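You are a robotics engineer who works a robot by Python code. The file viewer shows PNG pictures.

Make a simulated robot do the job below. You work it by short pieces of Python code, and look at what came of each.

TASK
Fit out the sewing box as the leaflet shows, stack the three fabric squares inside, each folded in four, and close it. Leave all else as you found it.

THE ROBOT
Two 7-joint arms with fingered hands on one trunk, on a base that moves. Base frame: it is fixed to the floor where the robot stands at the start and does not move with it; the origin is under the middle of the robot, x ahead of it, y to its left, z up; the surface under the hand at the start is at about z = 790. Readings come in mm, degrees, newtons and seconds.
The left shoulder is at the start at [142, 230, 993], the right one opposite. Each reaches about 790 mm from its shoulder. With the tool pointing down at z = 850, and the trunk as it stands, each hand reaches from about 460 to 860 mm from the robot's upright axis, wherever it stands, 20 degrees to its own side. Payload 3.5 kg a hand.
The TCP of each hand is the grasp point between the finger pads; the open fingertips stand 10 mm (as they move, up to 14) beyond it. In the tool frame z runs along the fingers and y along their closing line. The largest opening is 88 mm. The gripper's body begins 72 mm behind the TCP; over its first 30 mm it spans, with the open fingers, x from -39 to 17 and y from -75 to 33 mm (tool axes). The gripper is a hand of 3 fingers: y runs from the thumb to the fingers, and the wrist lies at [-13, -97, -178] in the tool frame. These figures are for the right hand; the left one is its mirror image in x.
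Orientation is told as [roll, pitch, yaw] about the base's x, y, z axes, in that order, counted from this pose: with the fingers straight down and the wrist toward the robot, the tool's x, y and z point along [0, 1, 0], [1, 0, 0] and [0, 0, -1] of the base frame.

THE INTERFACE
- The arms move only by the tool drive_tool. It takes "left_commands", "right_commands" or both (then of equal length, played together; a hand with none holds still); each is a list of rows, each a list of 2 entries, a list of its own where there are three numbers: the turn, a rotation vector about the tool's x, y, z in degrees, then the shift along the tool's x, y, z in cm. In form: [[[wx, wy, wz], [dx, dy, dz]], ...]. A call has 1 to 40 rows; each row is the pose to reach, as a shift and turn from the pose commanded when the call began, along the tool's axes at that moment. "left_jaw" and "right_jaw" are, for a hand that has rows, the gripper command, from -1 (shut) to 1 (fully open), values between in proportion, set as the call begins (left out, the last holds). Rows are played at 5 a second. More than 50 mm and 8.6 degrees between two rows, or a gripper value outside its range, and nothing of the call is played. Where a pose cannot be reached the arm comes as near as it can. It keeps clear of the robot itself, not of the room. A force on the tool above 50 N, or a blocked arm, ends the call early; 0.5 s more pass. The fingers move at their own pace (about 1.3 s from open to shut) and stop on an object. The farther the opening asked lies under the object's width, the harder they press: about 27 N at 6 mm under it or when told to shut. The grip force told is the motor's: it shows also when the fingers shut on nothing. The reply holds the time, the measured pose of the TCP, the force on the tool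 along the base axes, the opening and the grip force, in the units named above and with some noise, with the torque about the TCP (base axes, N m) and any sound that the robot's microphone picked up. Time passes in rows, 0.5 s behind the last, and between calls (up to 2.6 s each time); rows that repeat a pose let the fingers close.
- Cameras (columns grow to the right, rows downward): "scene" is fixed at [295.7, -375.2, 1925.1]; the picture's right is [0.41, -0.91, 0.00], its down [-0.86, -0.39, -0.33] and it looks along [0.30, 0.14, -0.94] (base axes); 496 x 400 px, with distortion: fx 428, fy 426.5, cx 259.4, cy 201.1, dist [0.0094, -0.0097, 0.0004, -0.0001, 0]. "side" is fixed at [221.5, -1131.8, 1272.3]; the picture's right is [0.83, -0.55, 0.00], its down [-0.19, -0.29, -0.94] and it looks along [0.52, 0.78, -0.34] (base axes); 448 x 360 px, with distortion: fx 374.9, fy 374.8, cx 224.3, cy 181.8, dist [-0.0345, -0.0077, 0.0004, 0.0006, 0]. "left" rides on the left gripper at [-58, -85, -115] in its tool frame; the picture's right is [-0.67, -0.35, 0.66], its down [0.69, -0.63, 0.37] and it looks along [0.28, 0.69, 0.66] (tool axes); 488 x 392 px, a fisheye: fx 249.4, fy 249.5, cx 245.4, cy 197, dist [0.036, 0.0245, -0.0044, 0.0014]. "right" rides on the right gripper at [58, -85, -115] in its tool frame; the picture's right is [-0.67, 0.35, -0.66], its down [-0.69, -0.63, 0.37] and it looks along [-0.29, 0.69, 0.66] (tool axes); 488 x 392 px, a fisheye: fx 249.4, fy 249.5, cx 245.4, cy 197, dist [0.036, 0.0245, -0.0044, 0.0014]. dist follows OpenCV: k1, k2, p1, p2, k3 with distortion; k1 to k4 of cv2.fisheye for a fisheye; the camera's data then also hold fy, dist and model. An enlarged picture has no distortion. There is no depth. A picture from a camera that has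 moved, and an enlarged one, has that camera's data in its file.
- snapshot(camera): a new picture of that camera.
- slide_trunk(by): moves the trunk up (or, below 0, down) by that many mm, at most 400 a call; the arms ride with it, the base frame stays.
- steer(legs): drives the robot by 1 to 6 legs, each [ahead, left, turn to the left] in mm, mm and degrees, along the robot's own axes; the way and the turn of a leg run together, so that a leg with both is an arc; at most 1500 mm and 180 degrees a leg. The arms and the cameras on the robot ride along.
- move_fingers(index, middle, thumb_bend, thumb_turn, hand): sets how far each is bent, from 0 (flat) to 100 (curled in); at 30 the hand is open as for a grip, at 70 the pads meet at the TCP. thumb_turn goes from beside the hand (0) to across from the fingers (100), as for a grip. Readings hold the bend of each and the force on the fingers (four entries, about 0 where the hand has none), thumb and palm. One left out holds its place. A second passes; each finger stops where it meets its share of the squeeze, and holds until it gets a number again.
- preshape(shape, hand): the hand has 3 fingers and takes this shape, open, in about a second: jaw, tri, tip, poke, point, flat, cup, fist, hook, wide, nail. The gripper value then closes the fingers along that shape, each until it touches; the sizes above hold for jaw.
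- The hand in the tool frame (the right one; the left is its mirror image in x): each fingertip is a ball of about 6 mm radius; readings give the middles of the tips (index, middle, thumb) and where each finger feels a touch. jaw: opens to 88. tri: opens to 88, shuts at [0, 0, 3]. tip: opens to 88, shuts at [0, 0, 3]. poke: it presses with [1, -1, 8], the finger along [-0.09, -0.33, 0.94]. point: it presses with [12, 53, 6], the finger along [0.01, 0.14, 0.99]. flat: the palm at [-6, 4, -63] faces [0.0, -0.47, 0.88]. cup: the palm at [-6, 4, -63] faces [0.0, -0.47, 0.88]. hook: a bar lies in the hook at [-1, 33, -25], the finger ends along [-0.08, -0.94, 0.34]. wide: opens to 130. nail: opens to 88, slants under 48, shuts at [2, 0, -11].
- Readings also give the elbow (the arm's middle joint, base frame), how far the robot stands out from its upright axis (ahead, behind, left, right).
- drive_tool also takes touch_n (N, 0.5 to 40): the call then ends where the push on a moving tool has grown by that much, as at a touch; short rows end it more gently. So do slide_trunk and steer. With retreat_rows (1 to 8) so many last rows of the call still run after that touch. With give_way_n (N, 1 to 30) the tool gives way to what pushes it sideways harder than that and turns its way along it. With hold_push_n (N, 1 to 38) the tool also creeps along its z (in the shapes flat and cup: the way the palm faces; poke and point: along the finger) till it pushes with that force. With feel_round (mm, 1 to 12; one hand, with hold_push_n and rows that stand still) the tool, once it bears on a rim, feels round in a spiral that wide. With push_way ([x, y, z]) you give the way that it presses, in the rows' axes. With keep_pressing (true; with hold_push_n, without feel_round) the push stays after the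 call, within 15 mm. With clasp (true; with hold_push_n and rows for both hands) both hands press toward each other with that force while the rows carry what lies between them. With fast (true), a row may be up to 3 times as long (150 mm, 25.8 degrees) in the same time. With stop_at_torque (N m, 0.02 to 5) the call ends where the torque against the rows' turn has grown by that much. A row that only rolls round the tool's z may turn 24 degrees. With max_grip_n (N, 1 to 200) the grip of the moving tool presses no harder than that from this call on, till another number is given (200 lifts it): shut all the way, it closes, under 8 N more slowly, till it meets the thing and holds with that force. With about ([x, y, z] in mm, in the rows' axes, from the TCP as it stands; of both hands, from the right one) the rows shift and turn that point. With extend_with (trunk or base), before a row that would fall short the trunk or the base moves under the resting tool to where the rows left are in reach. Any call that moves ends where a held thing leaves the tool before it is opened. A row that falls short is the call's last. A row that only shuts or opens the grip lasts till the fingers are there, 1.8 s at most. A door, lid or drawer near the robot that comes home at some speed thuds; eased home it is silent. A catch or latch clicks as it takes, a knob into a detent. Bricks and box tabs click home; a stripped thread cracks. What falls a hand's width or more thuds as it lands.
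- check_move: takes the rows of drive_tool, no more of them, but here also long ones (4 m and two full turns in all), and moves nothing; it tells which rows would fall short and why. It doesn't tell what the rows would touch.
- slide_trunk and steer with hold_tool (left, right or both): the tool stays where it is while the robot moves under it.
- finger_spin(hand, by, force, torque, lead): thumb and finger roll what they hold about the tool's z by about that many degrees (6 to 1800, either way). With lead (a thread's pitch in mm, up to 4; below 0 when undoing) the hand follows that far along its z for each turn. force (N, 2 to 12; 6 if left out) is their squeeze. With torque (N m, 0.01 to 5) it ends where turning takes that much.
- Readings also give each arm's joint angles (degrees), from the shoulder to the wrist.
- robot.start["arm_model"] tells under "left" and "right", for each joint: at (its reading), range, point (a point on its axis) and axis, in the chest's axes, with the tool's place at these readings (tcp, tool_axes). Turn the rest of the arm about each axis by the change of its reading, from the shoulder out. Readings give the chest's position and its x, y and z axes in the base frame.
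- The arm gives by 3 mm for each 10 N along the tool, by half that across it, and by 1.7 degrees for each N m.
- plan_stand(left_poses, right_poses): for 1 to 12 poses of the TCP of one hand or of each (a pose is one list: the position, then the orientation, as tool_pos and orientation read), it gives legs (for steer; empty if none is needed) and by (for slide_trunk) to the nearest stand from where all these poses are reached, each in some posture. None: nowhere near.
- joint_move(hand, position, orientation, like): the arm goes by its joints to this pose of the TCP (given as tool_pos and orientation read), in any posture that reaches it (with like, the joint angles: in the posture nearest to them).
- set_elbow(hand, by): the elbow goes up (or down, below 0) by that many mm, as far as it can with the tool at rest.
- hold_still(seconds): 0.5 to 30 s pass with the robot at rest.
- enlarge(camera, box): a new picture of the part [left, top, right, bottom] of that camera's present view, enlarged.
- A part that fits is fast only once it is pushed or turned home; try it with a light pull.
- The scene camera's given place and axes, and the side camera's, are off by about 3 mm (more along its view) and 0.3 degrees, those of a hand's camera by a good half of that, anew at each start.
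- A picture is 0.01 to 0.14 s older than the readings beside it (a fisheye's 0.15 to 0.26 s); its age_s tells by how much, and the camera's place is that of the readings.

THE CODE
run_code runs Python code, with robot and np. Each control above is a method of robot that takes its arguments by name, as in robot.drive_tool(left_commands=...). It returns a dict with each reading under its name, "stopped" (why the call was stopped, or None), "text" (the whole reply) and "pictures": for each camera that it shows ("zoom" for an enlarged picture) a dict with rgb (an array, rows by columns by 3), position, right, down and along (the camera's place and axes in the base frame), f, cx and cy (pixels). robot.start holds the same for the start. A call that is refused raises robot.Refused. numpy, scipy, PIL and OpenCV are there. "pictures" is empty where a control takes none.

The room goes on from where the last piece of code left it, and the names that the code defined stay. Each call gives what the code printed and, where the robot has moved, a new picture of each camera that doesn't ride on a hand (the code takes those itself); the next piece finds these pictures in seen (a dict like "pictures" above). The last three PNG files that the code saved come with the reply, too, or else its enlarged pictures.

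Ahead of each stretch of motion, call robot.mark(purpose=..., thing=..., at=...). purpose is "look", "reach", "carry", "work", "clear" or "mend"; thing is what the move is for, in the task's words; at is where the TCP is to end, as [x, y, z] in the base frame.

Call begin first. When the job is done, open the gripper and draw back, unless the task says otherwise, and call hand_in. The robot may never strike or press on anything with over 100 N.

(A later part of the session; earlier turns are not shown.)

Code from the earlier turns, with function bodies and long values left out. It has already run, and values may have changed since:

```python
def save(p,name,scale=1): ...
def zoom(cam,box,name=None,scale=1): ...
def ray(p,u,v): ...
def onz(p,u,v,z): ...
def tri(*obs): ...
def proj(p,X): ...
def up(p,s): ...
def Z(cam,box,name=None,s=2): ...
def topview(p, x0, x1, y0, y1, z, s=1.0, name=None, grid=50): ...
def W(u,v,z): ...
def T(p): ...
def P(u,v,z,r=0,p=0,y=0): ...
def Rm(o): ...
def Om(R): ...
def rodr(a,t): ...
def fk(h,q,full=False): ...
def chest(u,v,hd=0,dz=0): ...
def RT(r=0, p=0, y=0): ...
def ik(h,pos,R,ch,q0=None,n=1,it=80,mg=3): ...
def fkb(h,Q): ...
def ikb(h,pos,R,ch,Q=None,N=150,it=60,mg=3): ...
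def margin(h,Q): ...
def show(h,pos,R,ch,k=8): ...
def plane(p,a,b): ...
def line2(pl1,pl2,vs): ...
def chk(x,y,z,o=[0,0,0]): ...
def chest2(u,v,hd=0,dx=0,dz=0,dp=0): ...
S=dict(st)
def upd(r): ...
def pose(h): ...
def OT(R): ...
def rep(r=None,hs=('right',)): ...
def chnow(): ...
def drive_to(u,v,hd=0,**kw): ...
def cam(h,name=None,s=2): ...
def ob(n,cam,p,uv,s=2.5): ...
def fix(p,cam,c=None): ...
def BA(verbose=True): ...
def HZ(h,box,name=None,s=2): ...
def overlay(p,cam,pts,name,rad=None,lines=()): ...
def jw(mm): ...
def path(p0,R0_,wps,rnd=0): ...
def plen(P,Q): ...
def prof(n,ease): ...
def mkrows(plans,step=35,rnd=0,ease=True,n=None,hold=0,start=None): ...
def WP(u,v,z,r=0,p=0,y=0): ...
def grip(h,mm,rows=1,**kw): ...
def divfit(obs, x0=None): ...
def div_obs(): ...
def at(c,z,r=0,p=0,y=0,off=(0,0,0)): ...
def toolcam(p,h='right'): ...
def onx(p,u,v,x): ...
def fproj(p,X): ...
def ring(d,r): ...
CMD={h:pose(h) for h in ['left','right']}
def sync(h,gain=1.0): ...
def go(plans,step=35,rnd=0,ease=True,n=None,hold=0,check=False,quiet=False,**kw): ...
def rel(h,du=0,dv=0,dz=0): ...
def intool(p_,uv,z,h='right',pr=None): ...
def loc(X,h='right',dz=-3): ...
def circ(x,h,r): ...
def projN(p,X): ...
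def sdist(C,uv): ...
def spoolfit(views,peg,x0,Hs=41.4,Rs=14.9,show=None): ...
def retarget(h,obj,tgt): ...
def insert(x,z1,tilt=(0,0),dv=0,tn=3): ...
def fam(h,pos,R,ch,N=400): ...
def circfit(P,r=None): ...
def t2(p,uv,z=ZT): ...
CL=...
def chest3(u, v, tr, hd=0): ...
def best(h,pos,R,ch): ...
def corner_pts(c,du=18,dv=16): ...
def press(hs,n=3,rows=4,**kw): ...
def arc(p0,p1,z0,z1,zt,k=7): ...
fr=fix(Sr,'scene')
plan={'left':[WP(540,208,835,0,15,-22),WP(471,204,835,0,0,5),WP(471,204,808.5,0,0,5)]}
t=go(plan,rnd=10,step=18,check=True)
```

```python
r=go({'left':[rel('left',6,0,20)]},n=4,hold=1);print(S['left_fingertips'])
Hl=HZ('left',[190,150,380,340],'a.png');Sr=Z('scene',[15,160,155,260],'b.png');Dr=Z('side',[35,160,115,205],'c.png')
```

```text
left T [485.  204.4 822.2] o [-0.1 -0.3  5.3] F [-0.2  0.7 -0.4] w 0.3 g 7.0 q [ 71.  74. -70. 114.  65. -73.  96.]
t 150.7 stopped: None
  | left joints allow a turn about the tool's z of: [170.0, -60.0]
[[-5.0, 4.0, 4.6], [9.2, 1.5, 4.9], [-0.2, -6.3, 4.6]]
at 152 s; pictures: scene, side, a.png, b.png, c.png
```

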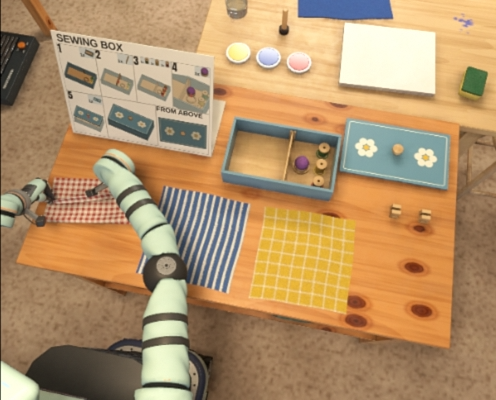

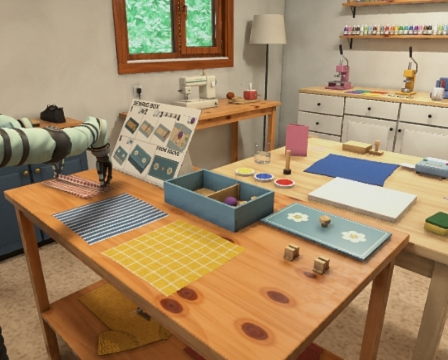

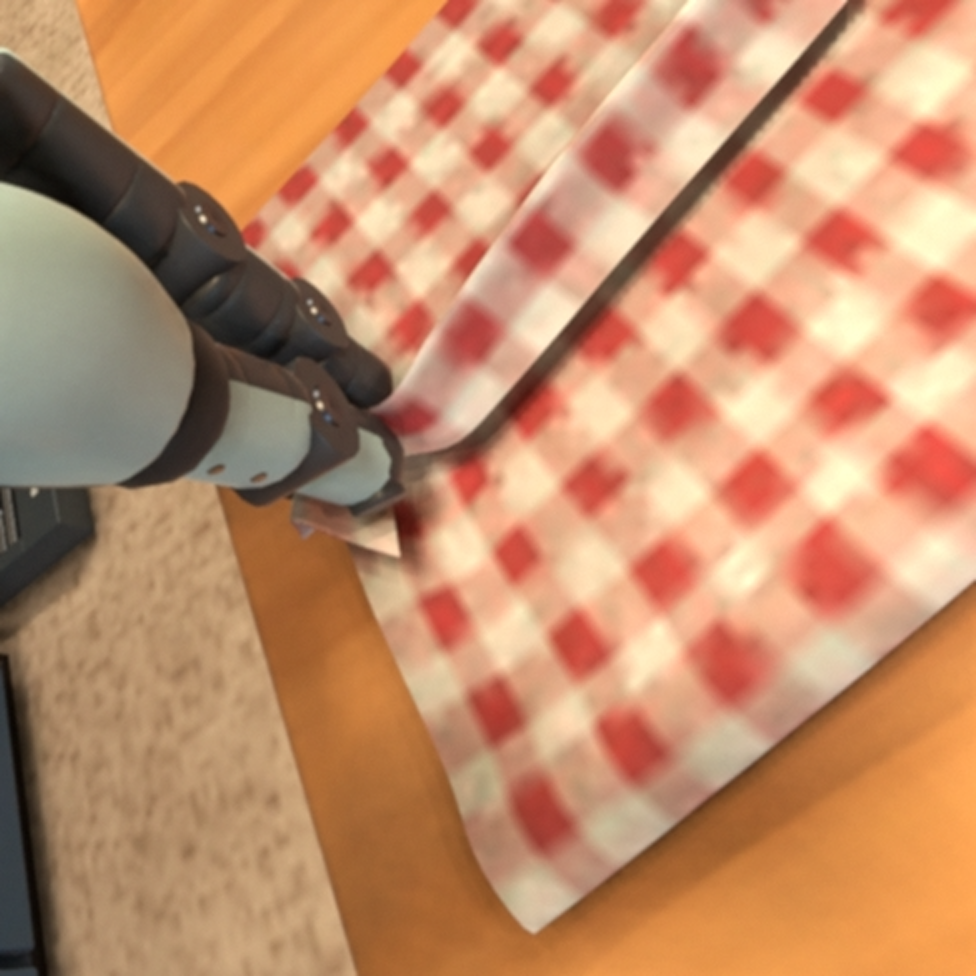

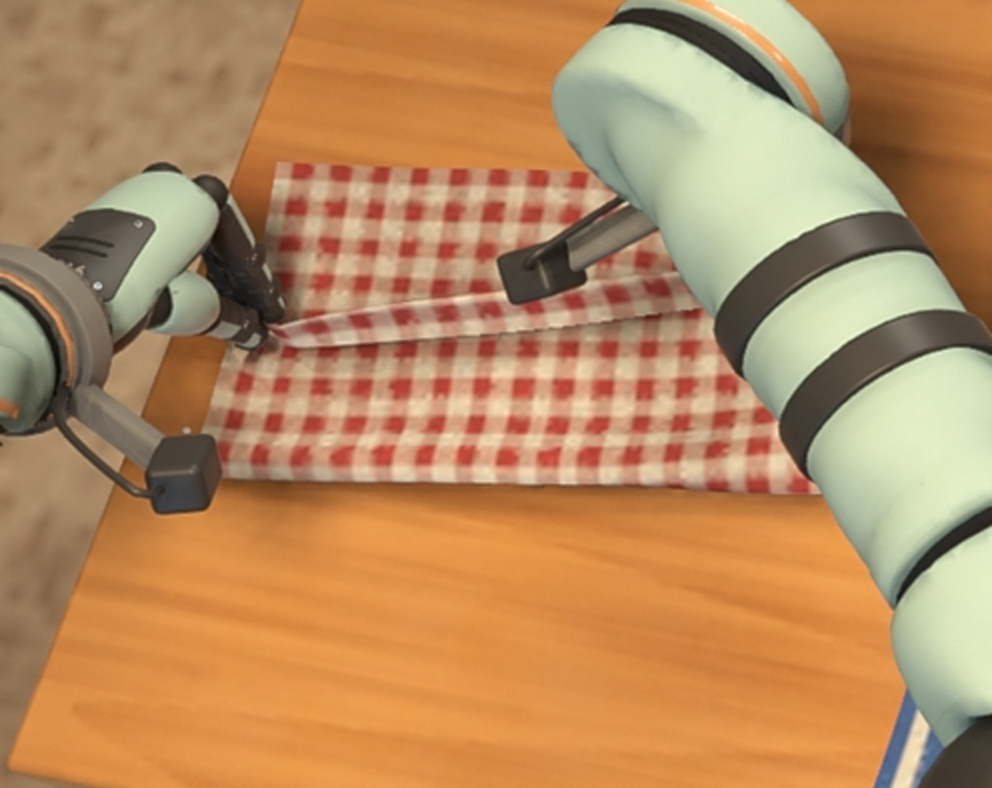

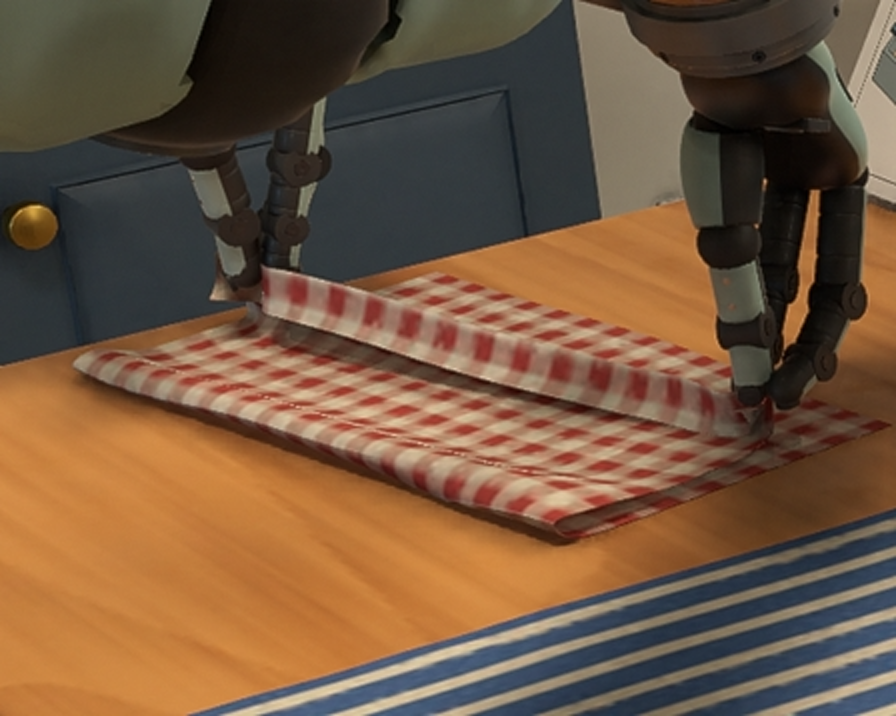

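```python
fr=fix(Sr,'scene');fd=fix(Dr,'side');FL=t2(fr,(278,162));FR=t2(fd,(891,425))+[-2,1];print(FL,t2(fd,(437,273)),FR,'fold',t2(fr,(222,478),795),t2(fr,(820,494),795))
ev=(FL-FR)/np.linalg.norm(FL-FR);eu=np.array([ev[1],-ev[0]]);print(np.degrees(np.arctan2(eu[1],eu[0])),np.linalg.norm(FL-FR))
eL=FL-eu*20-ev*19;eR=FR-eu*20+ev*19;print(eL,eR,T(CMD['right'][0]))
robot.mark(purpose='work',thing='red fabric square',at=W(*eL,808).tolist())
plan={'left':[WP(505,eL[1]-2,826,0,0,3),WP(*eL,811,0,10,0)],'right':[WP(*eR,809,0,20,30)]}
r=go(plan,rnd=10,step=12,hold=1)
Hl=HZ('left',[160,100,430,370],'a.png');Hr=HZ('right',[60,100,330,370],'b.png');Dr=Z('side',[35,160,115,205],'c.png')
```

```text
[558.6 236.4] [558.3 235.7] [586.7 -14.5] fold [426.9 209.6] [464.  -20.3]
6.391882700526516 252.4502786303395
[540.8 215.3] [564.7   2.2] [555.6   1.4 811.9]
left T [540.7 214.5 811.8] o [ 0.2 10.1 -0.3] F [-0.7 -0.2  0.1] w 0.3 g 7.0 q [ 76.  66. -71.  90.  84. -69.  68.]
right T [564.5   3.5 808.3] o [-0.1 20.  29.9] F [-0.4  0.5  0.7] w 0.1 g 27.5 q [ 94.   3. -61.  27.  92. -82.  35.]
t 154.8 stopped: None
  | left joints allow a turn about the tool's z of: [90.0, -110.0]
  | right joints allow a turn about the tool's z of: [20.0, -10.0]
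at 155 s; pictures: scene, side, a.png, b.png, c.png
```

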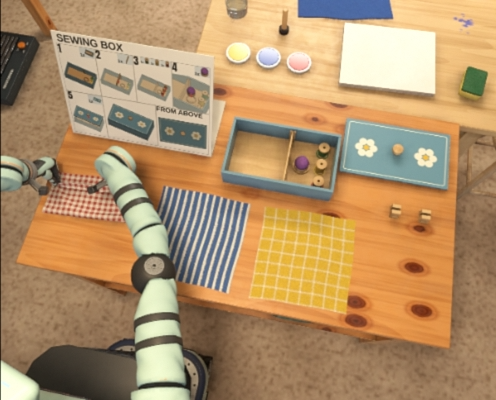

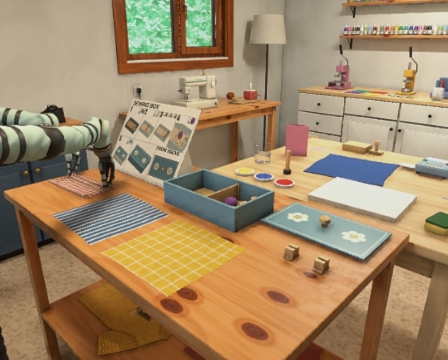

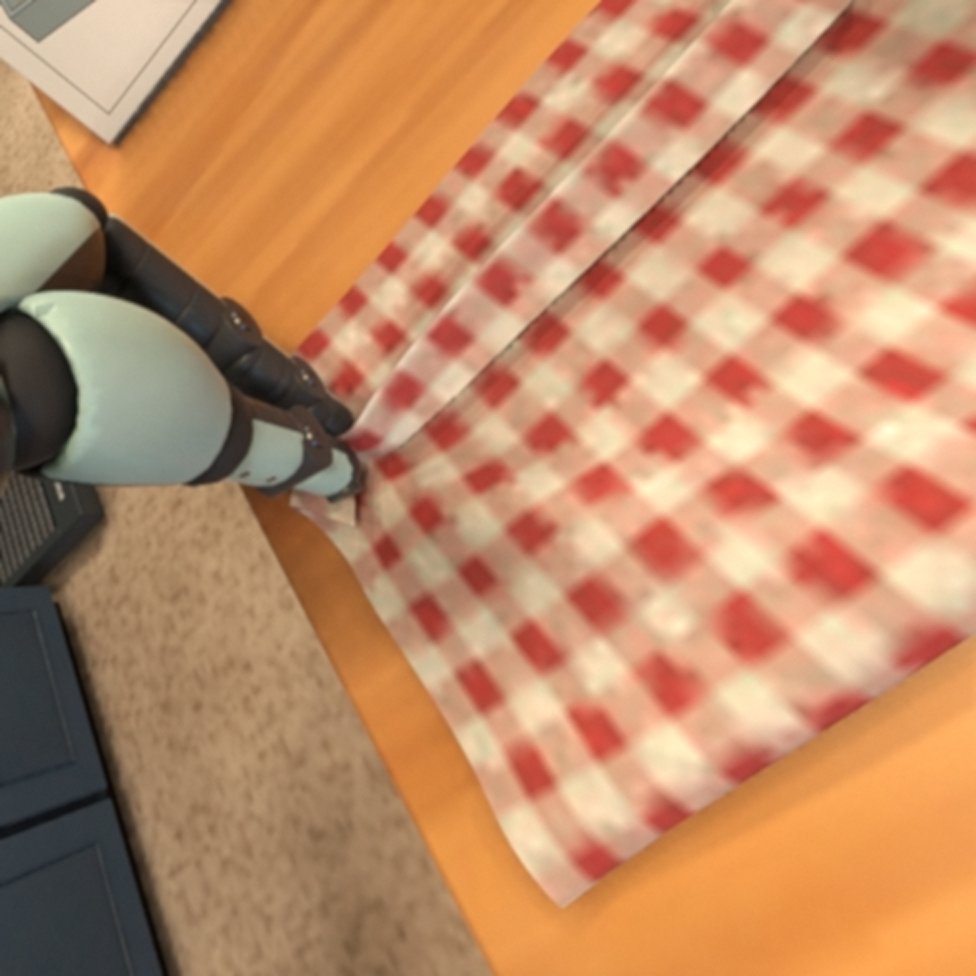

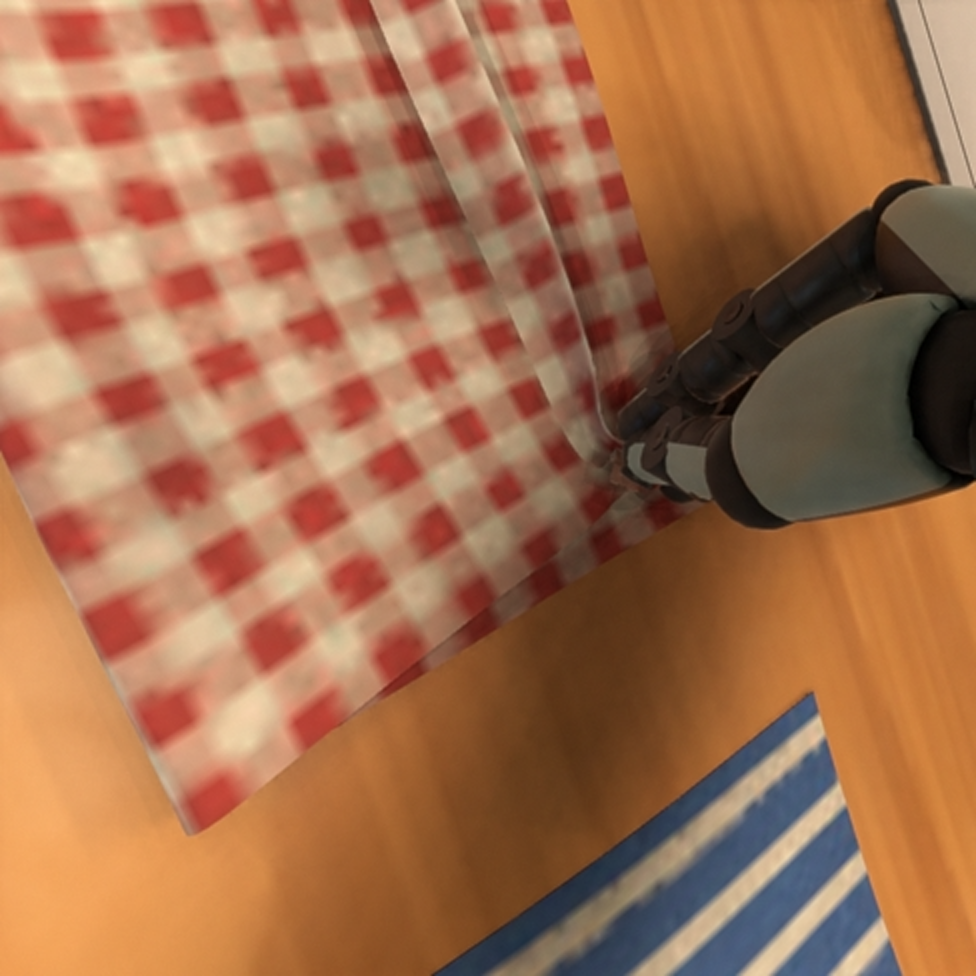

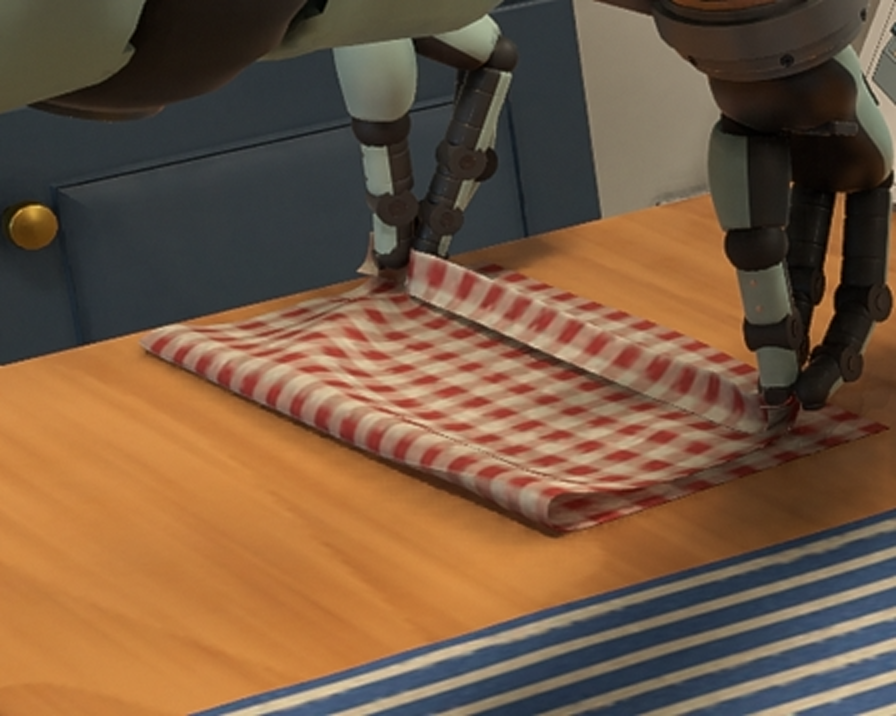

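```python
robot.mark(purpose='clear',thing='red fabric square',at=W(560,3,850).tolist())
r=grip(['left','right'],22)
r=go({'left':[rel('left',0,0,35)],'right':[WP(562,0,845,0,5,30)]},step=14,hold=1)
Hl=HZ('left',[160,100,430,370],'a.png');Hr=HZ('right',[60,100,330,370],'b.png');Dr=Z('side',[35,160,115,205],'c.png')
```

```text
left T [540.7 214.6 811.6] o [ 0.2 10.1 -0.2] F [-0.2  0.7  0.3] w 23.5 g 0.2 q [ 76.  66. -71.  90.  84. -69.  68.]
right T [564.5   3.4 808.2] o [-0.1 20.  29.9] F [-0.2 -0.1 -0.5] w 22.3 g 0.0 q [ 94.   3. -61.  27.  92. -82.  35.]
t 156.4 stopped: None
  | left joints allow a turn about the tool's z of: [90.0, -110.0]
  | right joints allow a turn about the tool's z of: [20.0, -10.0]
[[-4.9, 16.3, 3.3], [8.5, 17.0, 3.3], [-0.2, -18.7, 1.8]] [0.0, 0.0, 0.1, 0.1, 0.0, 0.1]
[[5.5, 17.3, 2.9], [-9.0, 16.6, 3.4], [0.0, -18.0, 2.7]] [0.0, 0.0, 0.1, 0.0, 0.0, 0.0]
left T [540.6 214.  844.7] o [ 0.2 10.1 -0.2] F [0.3 0.4 0.1] w 23.5 g 0.0 q [ 79.  68. -70.  92.  89. -73.  68.]
right T [561.8  -0.5 845.2] o [-0.1  5.4 30.1] F [-0.2 -0.3  0.1] w 22.3 g 0.1 q [ 88.  20. -63.  64.  79. -76.  54.]
t 159.0 stopped: None
  | left joints allow a turn about the tool's z of: [90.0, -110.0]
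  | right joints allow a turn about the tool's z of: [70.0, -50.0]
at 159 s; pictures: scene, side, a.png, b.png, c.png
```

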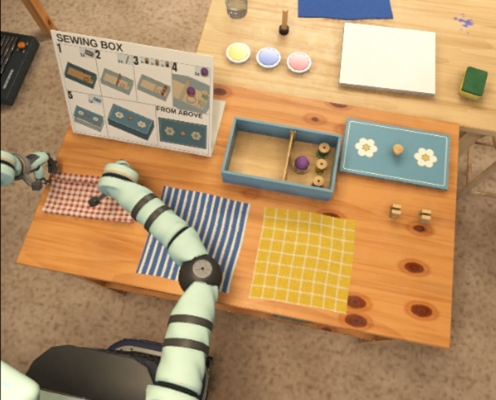

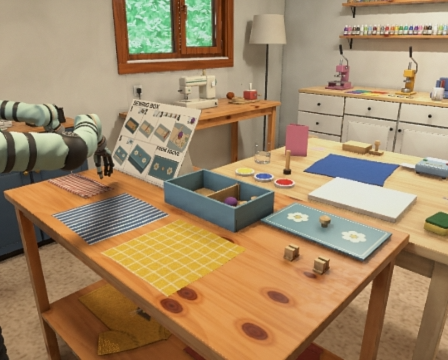

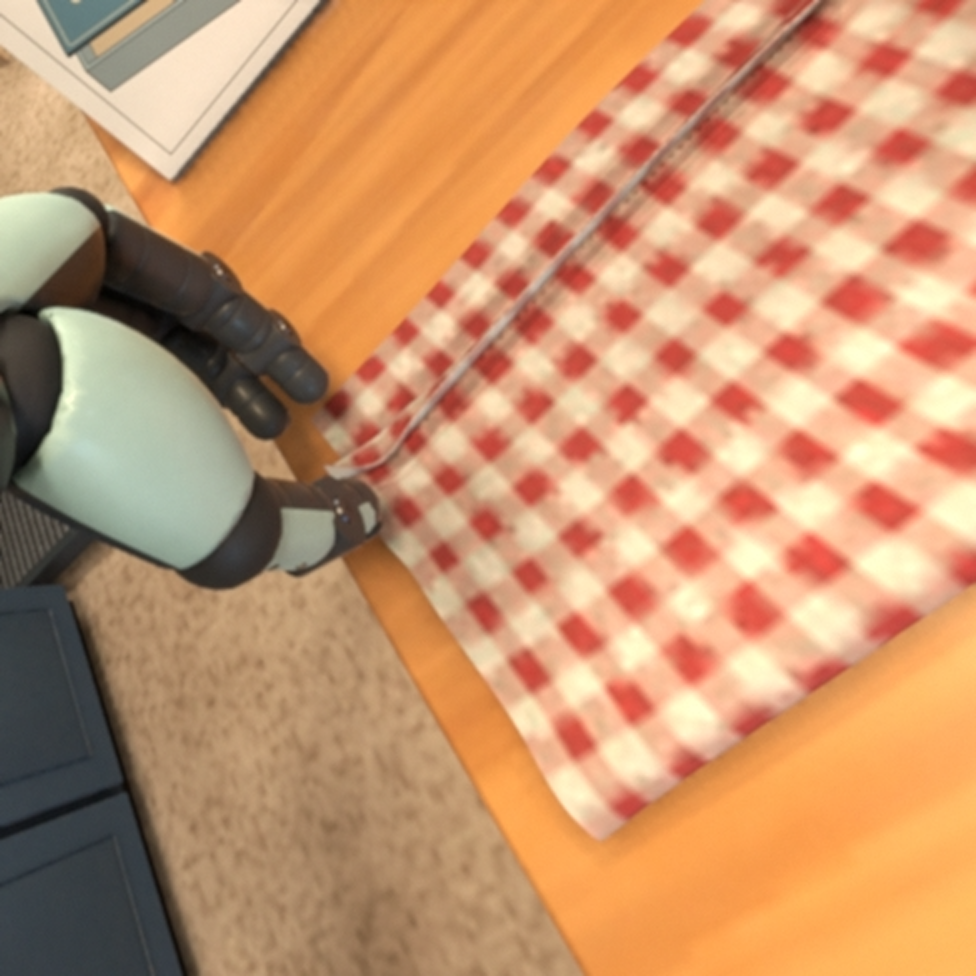

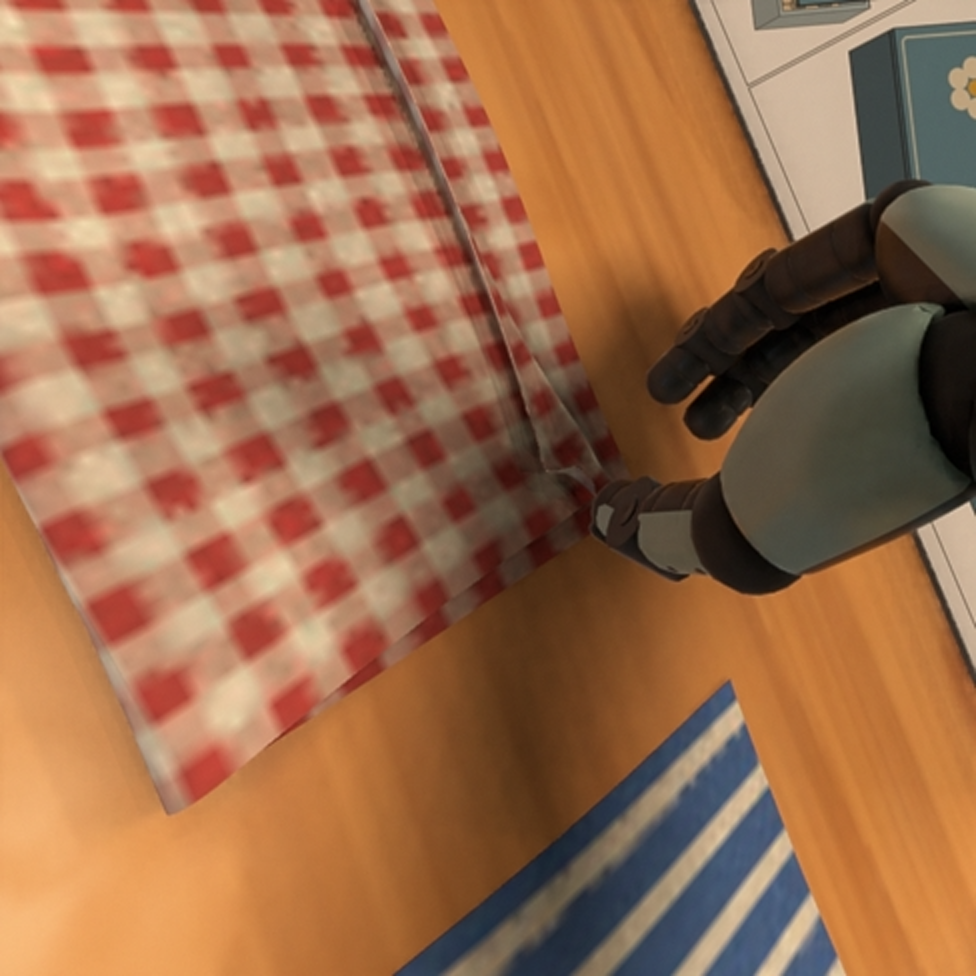

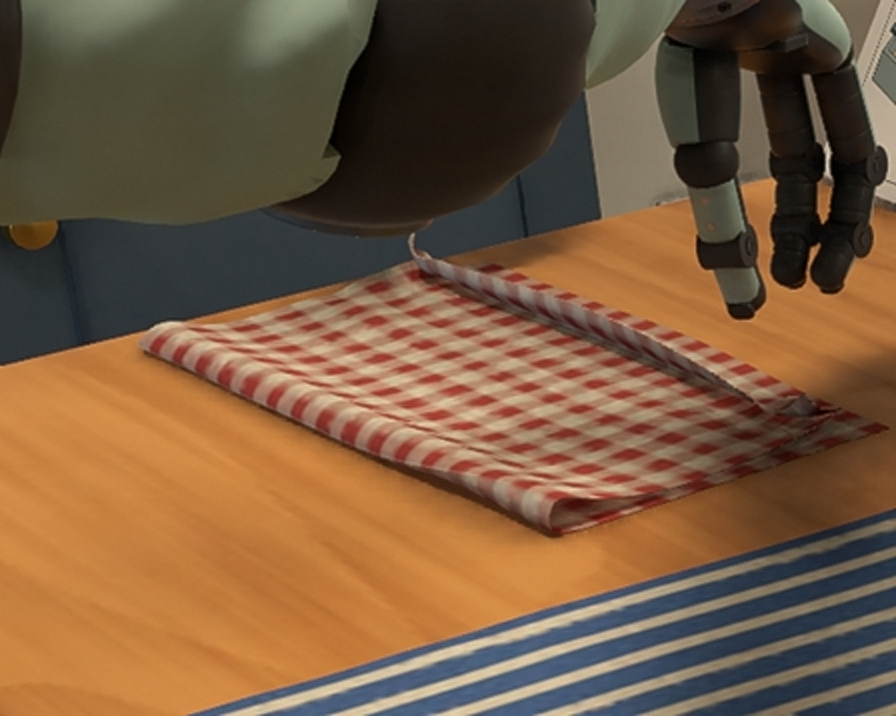

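```python
Sr=Z('scene',[35,160,145,235],'a.png');fr=fix(Sr,'scene');fd=fix(Dr,'side');fl=fix(Hl,'left');fh=fix(Hr,'right')
print('FL',t2(fl,(316,422)),t2(fd,(497,265)),'FR',t2(fd,(891,427)),'fold L',t2(fl,(600,838),796),'fold R',t2(fh,(170,813),797))
print('L corner tip',*[T(a) if i==0 else a for i,a in enumerate(tri((fl,326,469),(fd,414,232)))])
for z in (794,807):
    print(z,'left cam',[t2(fl,uv,z) for uv in [(395,450),(500,325),(620,200),(740,80),(820,5)]],'right cam',[t2(fh,uv,z) for uv in [(545,470),(500,320),(445,180),(370,10)]])
Hl2=HZ('left',[290,130,400,240],'b.png')
```

```text
FL [574.2 232.1] [577.2 228.4] FR [587.7 -17.1] fold L [450.9 227.2] fold R [469.2 -26.3]
L corner tip [550.3 229.7 810.1] [0.6313208508357218, 0.6313208508357094]
794 left cam [array([547.8, 214.4]), array([554.8, 167.3]), array([558.2, 122.3]), array([560.2,  83.1]), array([560.5,  60.3])] right cam [array([560.9,   1.7]), array([564.5,  46.2]), array([564.2,  90.5]), array([561.3, 145.7])]
807 left cam [array([542.7, 210.2]), array([549.2, 166.5]), array([552.4, 124.7]), array([554.2,  88.3]), array([554.5,  67.1])] right cam [array([554.3,   2.4]), array([557.6,  43.5]), array([557.3,  84.4]), array([554.7, 135.6])]
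at 159 s; pictures: a.png, b.png
```

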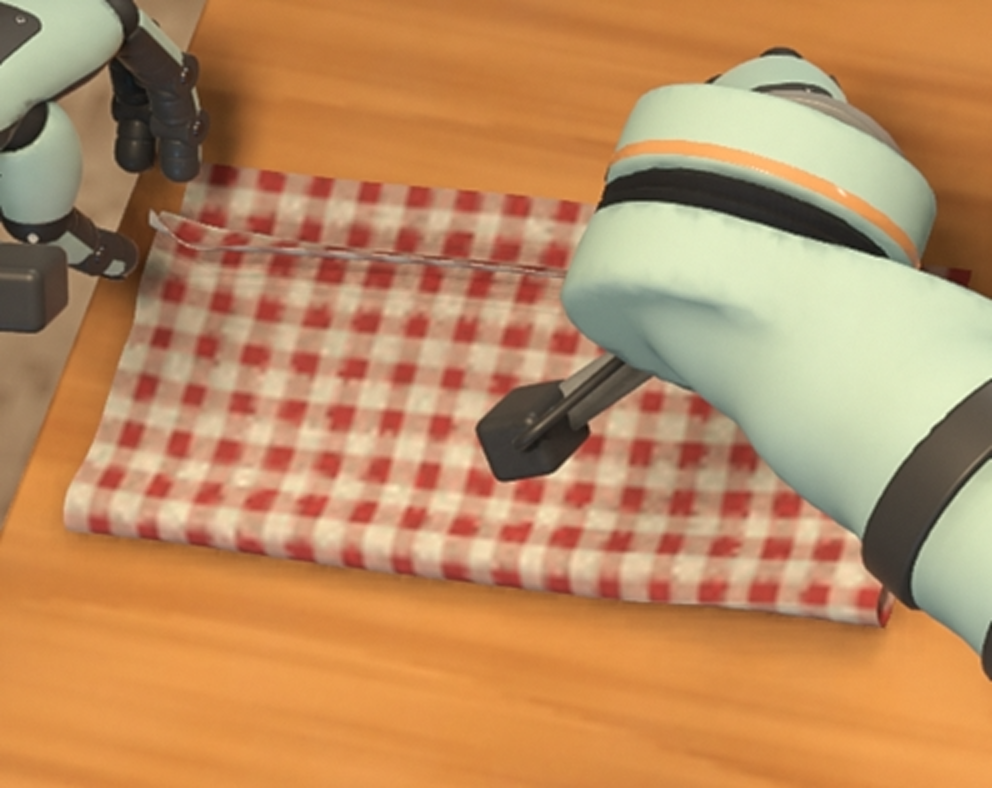

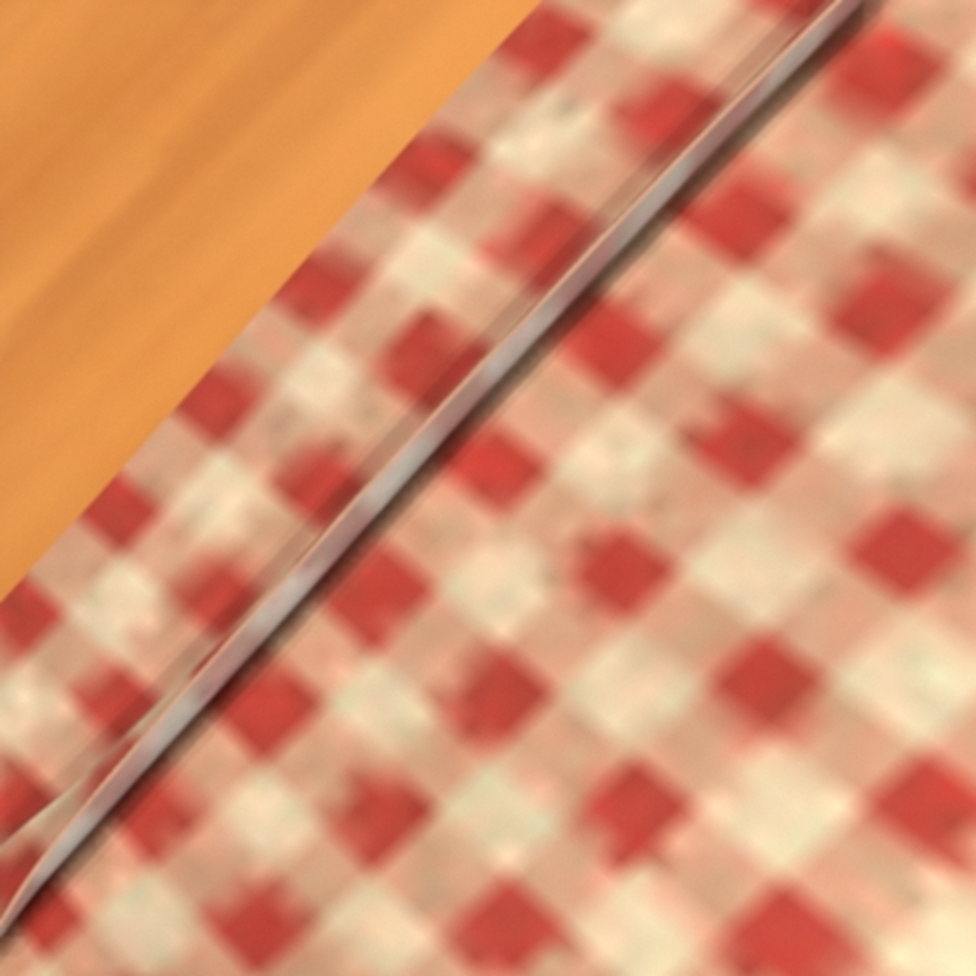

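```python
robot.mark(purpose='work',thing='red fabric square',at=W(580,62,805).tolist())
plan={'left':[WP(520,150,826,0,0,-30),WP(519,148,805,0,0,-30),WP(576,151,804.5,0,0,-30)],'right':[WP(523,56,826,0,0,30),WP(524,58,805,0,0,30),WP(580,61,804.5,0,0,30)]}
t=go(plan,rnd=6,step=14,check=True)
if t.startswith('every'):
    r=go(plan,rnd=6,step=14,hold=1)
    Hl=HZ('left',[160,100,430,370],'a.png');Hr=HZ('right',[60,100,330,370],'b.png');Dr=Z('side',[35,160,115,205],'c.png')
```

```text
20 rows: every row is in reach
left T [574.8 149.2 804.8] o [  0.3   0.2 -29.9] F [-0.3 -0.3 -0.5] w 23.5 g 0.1 q [ 74.  58. -67.  82.  86. -51.  28.]
right T [580.4  60.  804.8] o [-0.1  0.  30. ] F [-0.  -0.1 -0.5] w 22.3 g 0.2 q [ 89.   6. -66.  44.  70. -61.  47.]
t 163.5 stopped: None
  | left joints allow a turn about the tool's z of: [60.0, -50.0]
  | right joints allow a turn about the tool's z of: [40.0, -30.0]
at 164 s; pictures: scene, side, a.png, b.png, c.png
```

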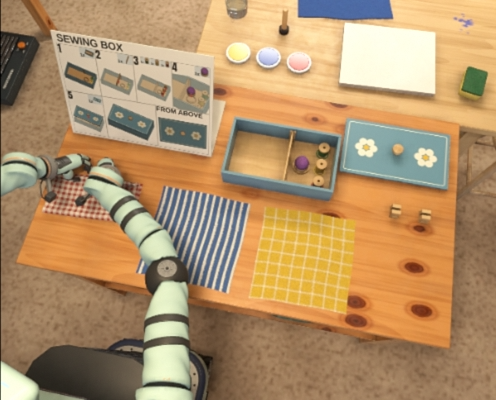

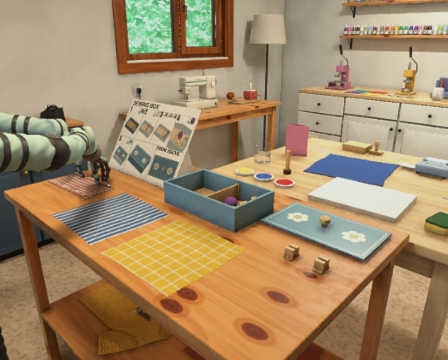

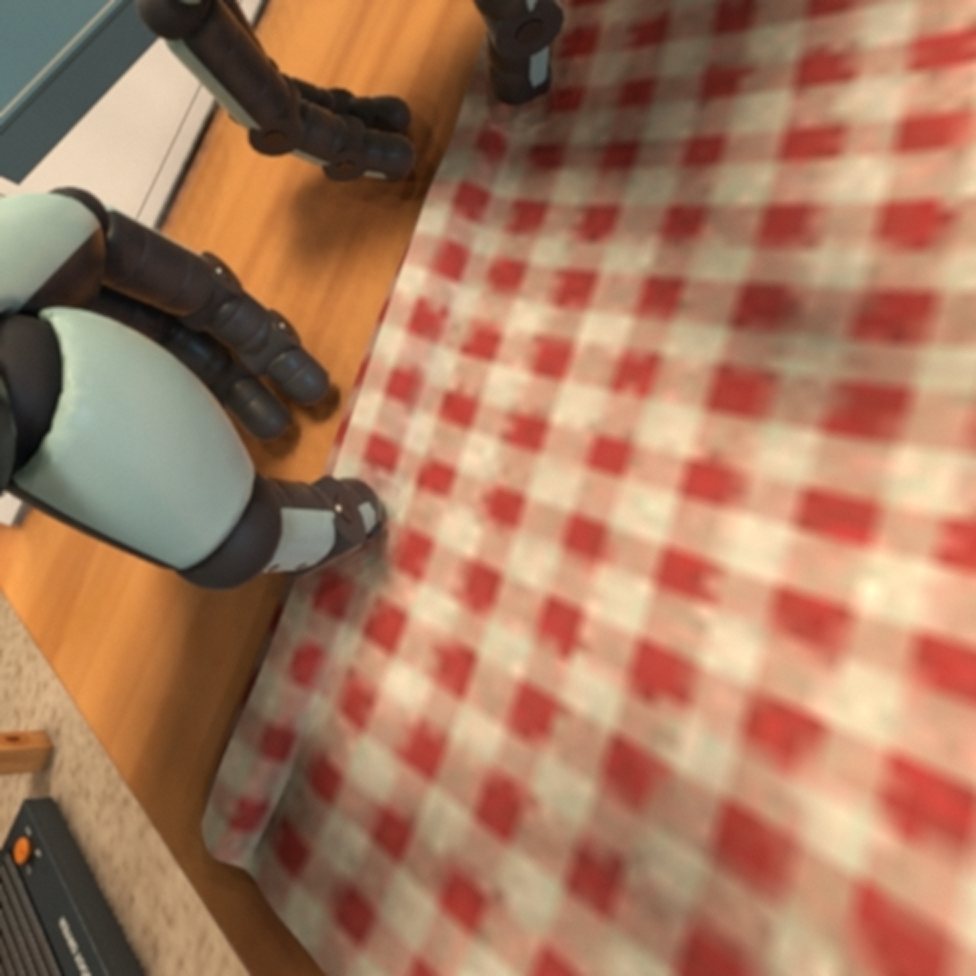

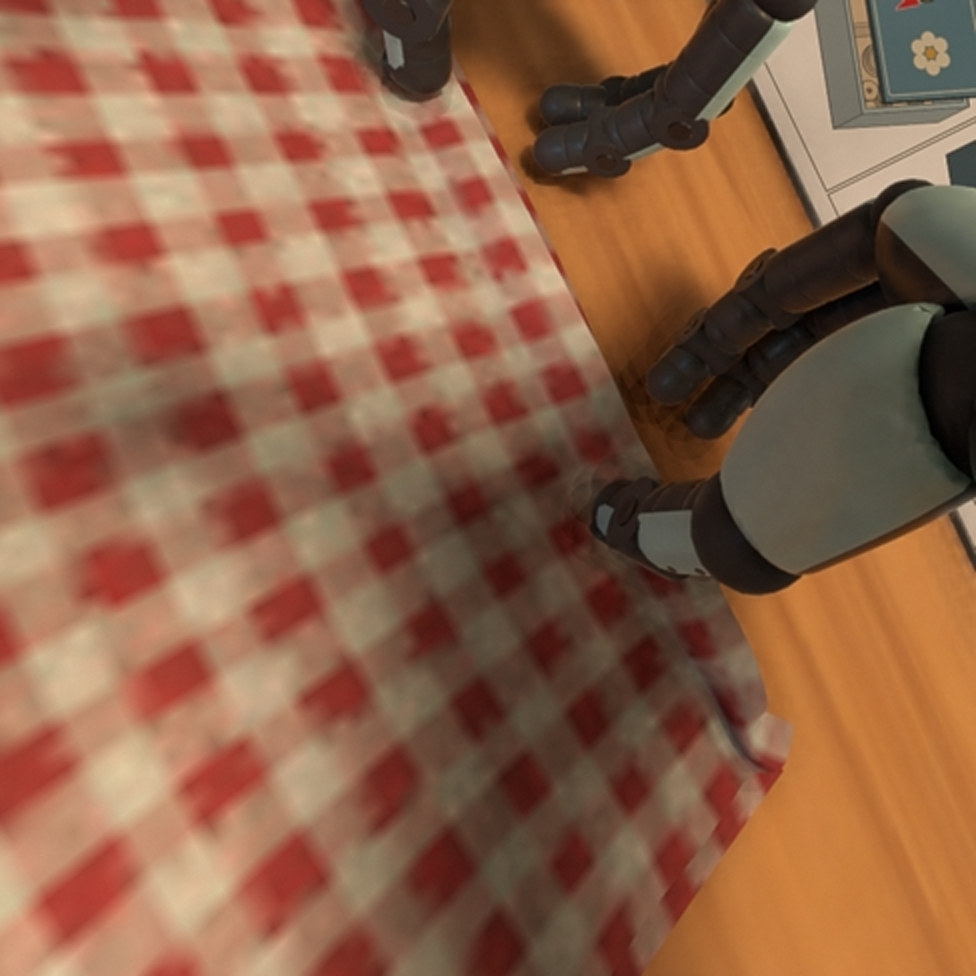

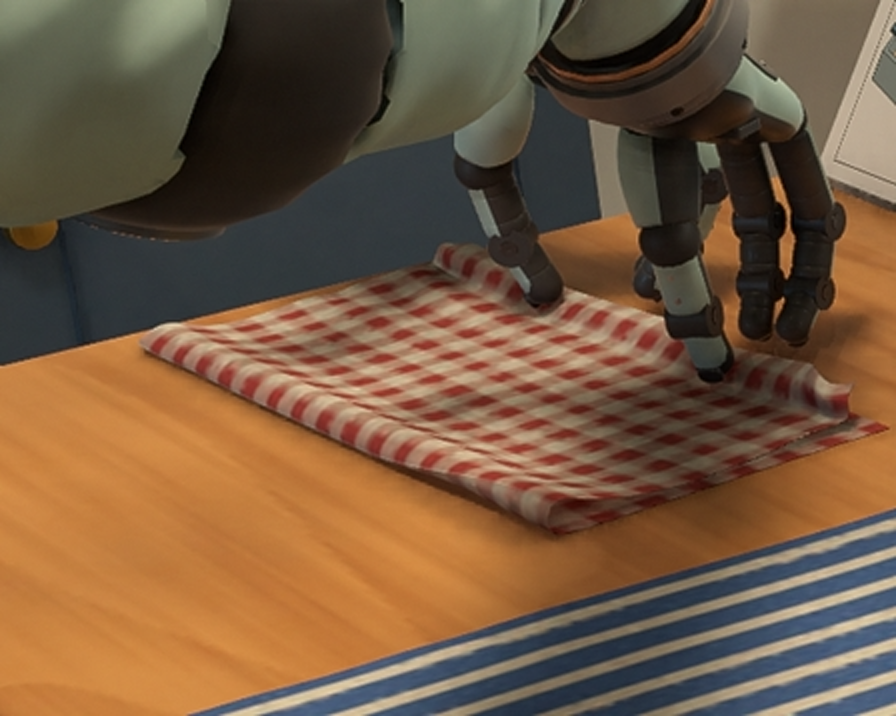

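```python
r=go({'left':[WP(579,170,804,0,0,-30),WP(577,222,804,0,0,-30)],'right':[WP(587,40,804,0,0,30),WP(592,-12,804,0,0,30)]},rnd=6,step=16,quiet=True)
c=CL['blue'];mL=(c['NL']+c['FL'])/2;mR=(c['NR']+c['FR'])/2;ev=(mL-mR)/np.linalg.norm(mL-mR);yb=np.degrees(np.arctan2(-ev[0],ev[1]))
PP={'left':mL-ev*35,'right':mR+ev*35};print(PP,yb)
robot.mark(purpose='reach',thing='blue fabric square',at=W(*PP['right'],800).tolist())
plan={'left':[WP(572,215,850,0,0,-28),WP(*PP['left'],865,0,0,yb),WP(*PP['left'],812,0,0,yb)],'right':[WP(585,-20,850,0,0,28),WP(*PP['right'],865,0,0,yb),WP(*PP['right'],812,0,0,yb)]}
t=go(plan,rnd=20,step=32,check=True)
if t.startswith('every'):
    r=go(plan,rnd=20,step=32,hold=1,left_jaw=jw(34),right_jaw=jw(34))
    Sr=Z('scene',[35,160,145,235],'a.png');Dr=Z('side',[35,160,175,255],'b.png');Hr=cam('right','c.png')
```

```text
{'left': array([ 464.1, -109.5]), 'right': array([ 458.5, -293.3])} -1.7666830552757253
15 rows: every row is in reach
left T [ 463.  -109.3  811.4] o [ 0.2  0.2 -1.8] F [-0.4 -0.4  0.2] w 33.8 g 0.0 q [ 89.  25. -80.  94.  71. -97. 122.]
right T [ 459.4 -293.7  810.8] o [-0.1  0.  -1.7] F [-0.7  0.2  0.1] w 33.2 g 0.1 q [ 63.  71. -63. 119.  63. -79.  96.]
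t 169.7 stopped: None
  | left joints allow a turn about the tool's z of: [140.0, -60.0]
  | right joints allow a turn about the tool's z of: [50.0, -290.0]
at 170 s; pictures: scene, side, a.png, b.png, c.png
```

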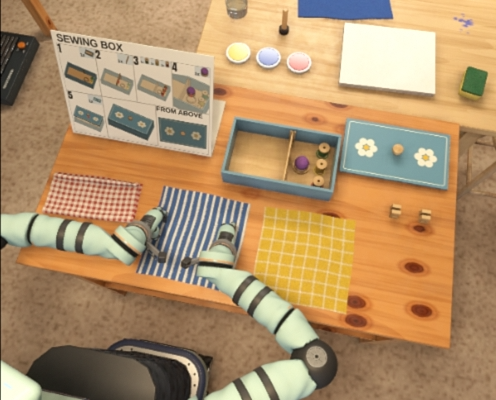

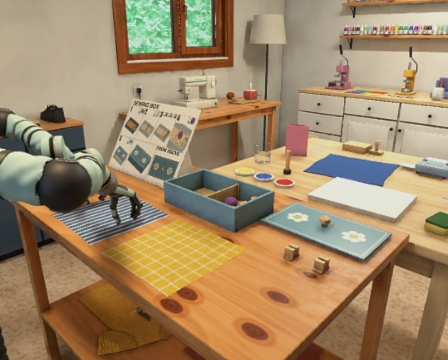

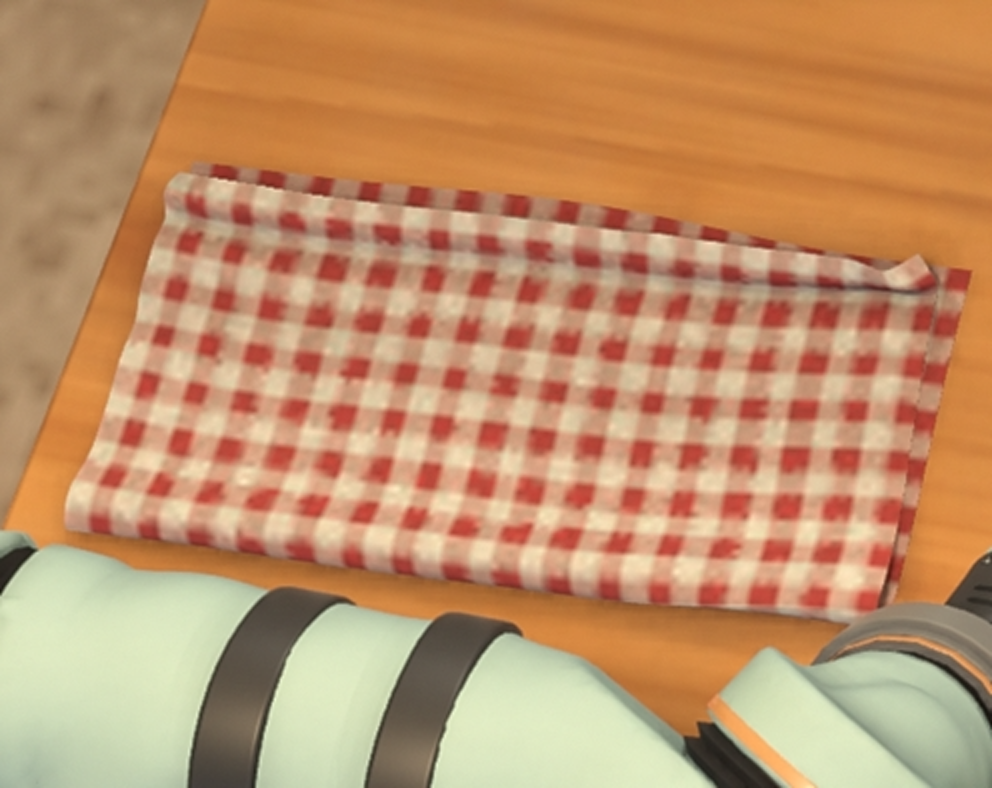

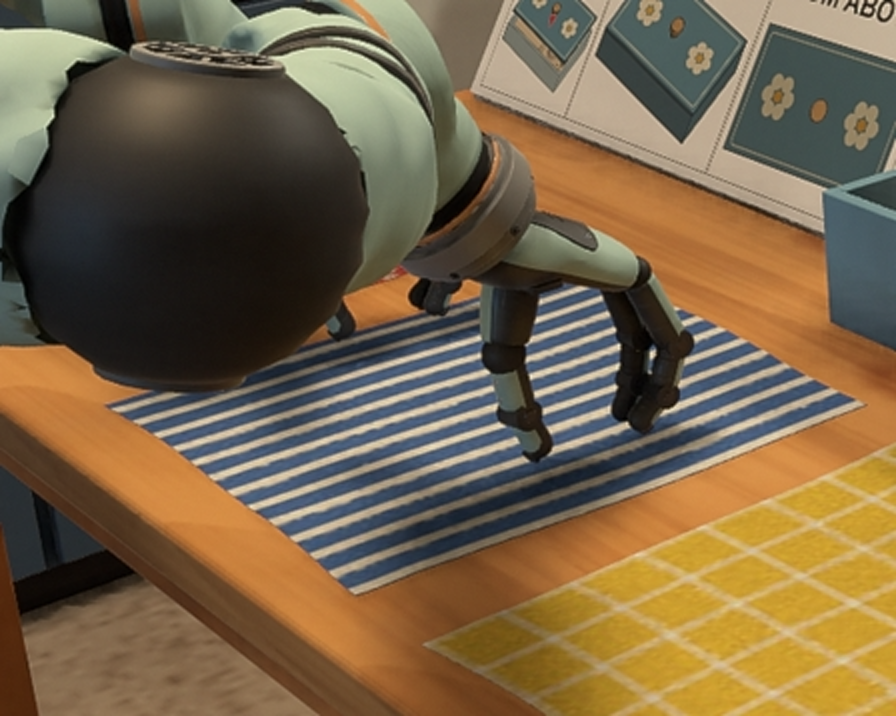

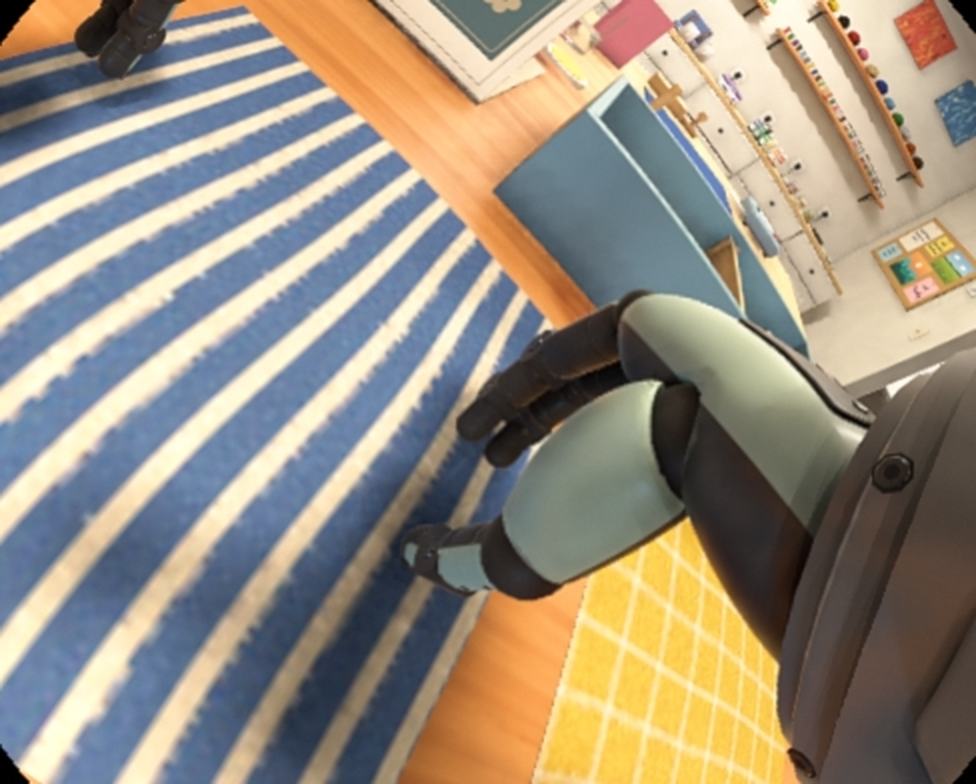

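```python
print(PP, yb, CL)
print({h:(T(CMD[h][0]) if isinstance(CMD[h],(tuple,list)) else CMD[h]) for h in CMD})
```

```text
{'left': array([ 464.1, -109.5]), 'right': array([ 458.5, -293.3])} -1.7666830552757253 {'red': {'NL': array([331.7, 225.4]), 'NR': array([337.8, -28.4]), 'FL': array([587.7, 227.9]), 'FR': array([591.6, -26.6])}, 'blue': {'NL': array([338.4, -70.4]), 'NR': array([ 329.7, -324.2]), 'FL': array([592. , -78.6]), 'FR': array([ 585. , -332.5])}, 'yellow': {'NL': array([ 330.1, -376.7]), 'NR': array([ 336.7, -630.2]), 'FL': array([ 584.9, -372.7]), 'FR': array([ 591. , -626.5])}}
{'left': array([ 463.8, -109.4,  811.9]), 'right': array([ 458.7, -293.4,  811.7])}
at 170 s; pictures: none, as the robot has not moved
```

```python
a=Z('scene',[20,100,400,400],'a.png')
b=Z('side',[20,110,330,290],'b.png')
```

```text
at 170 s; pictures: a.png, b.png
```

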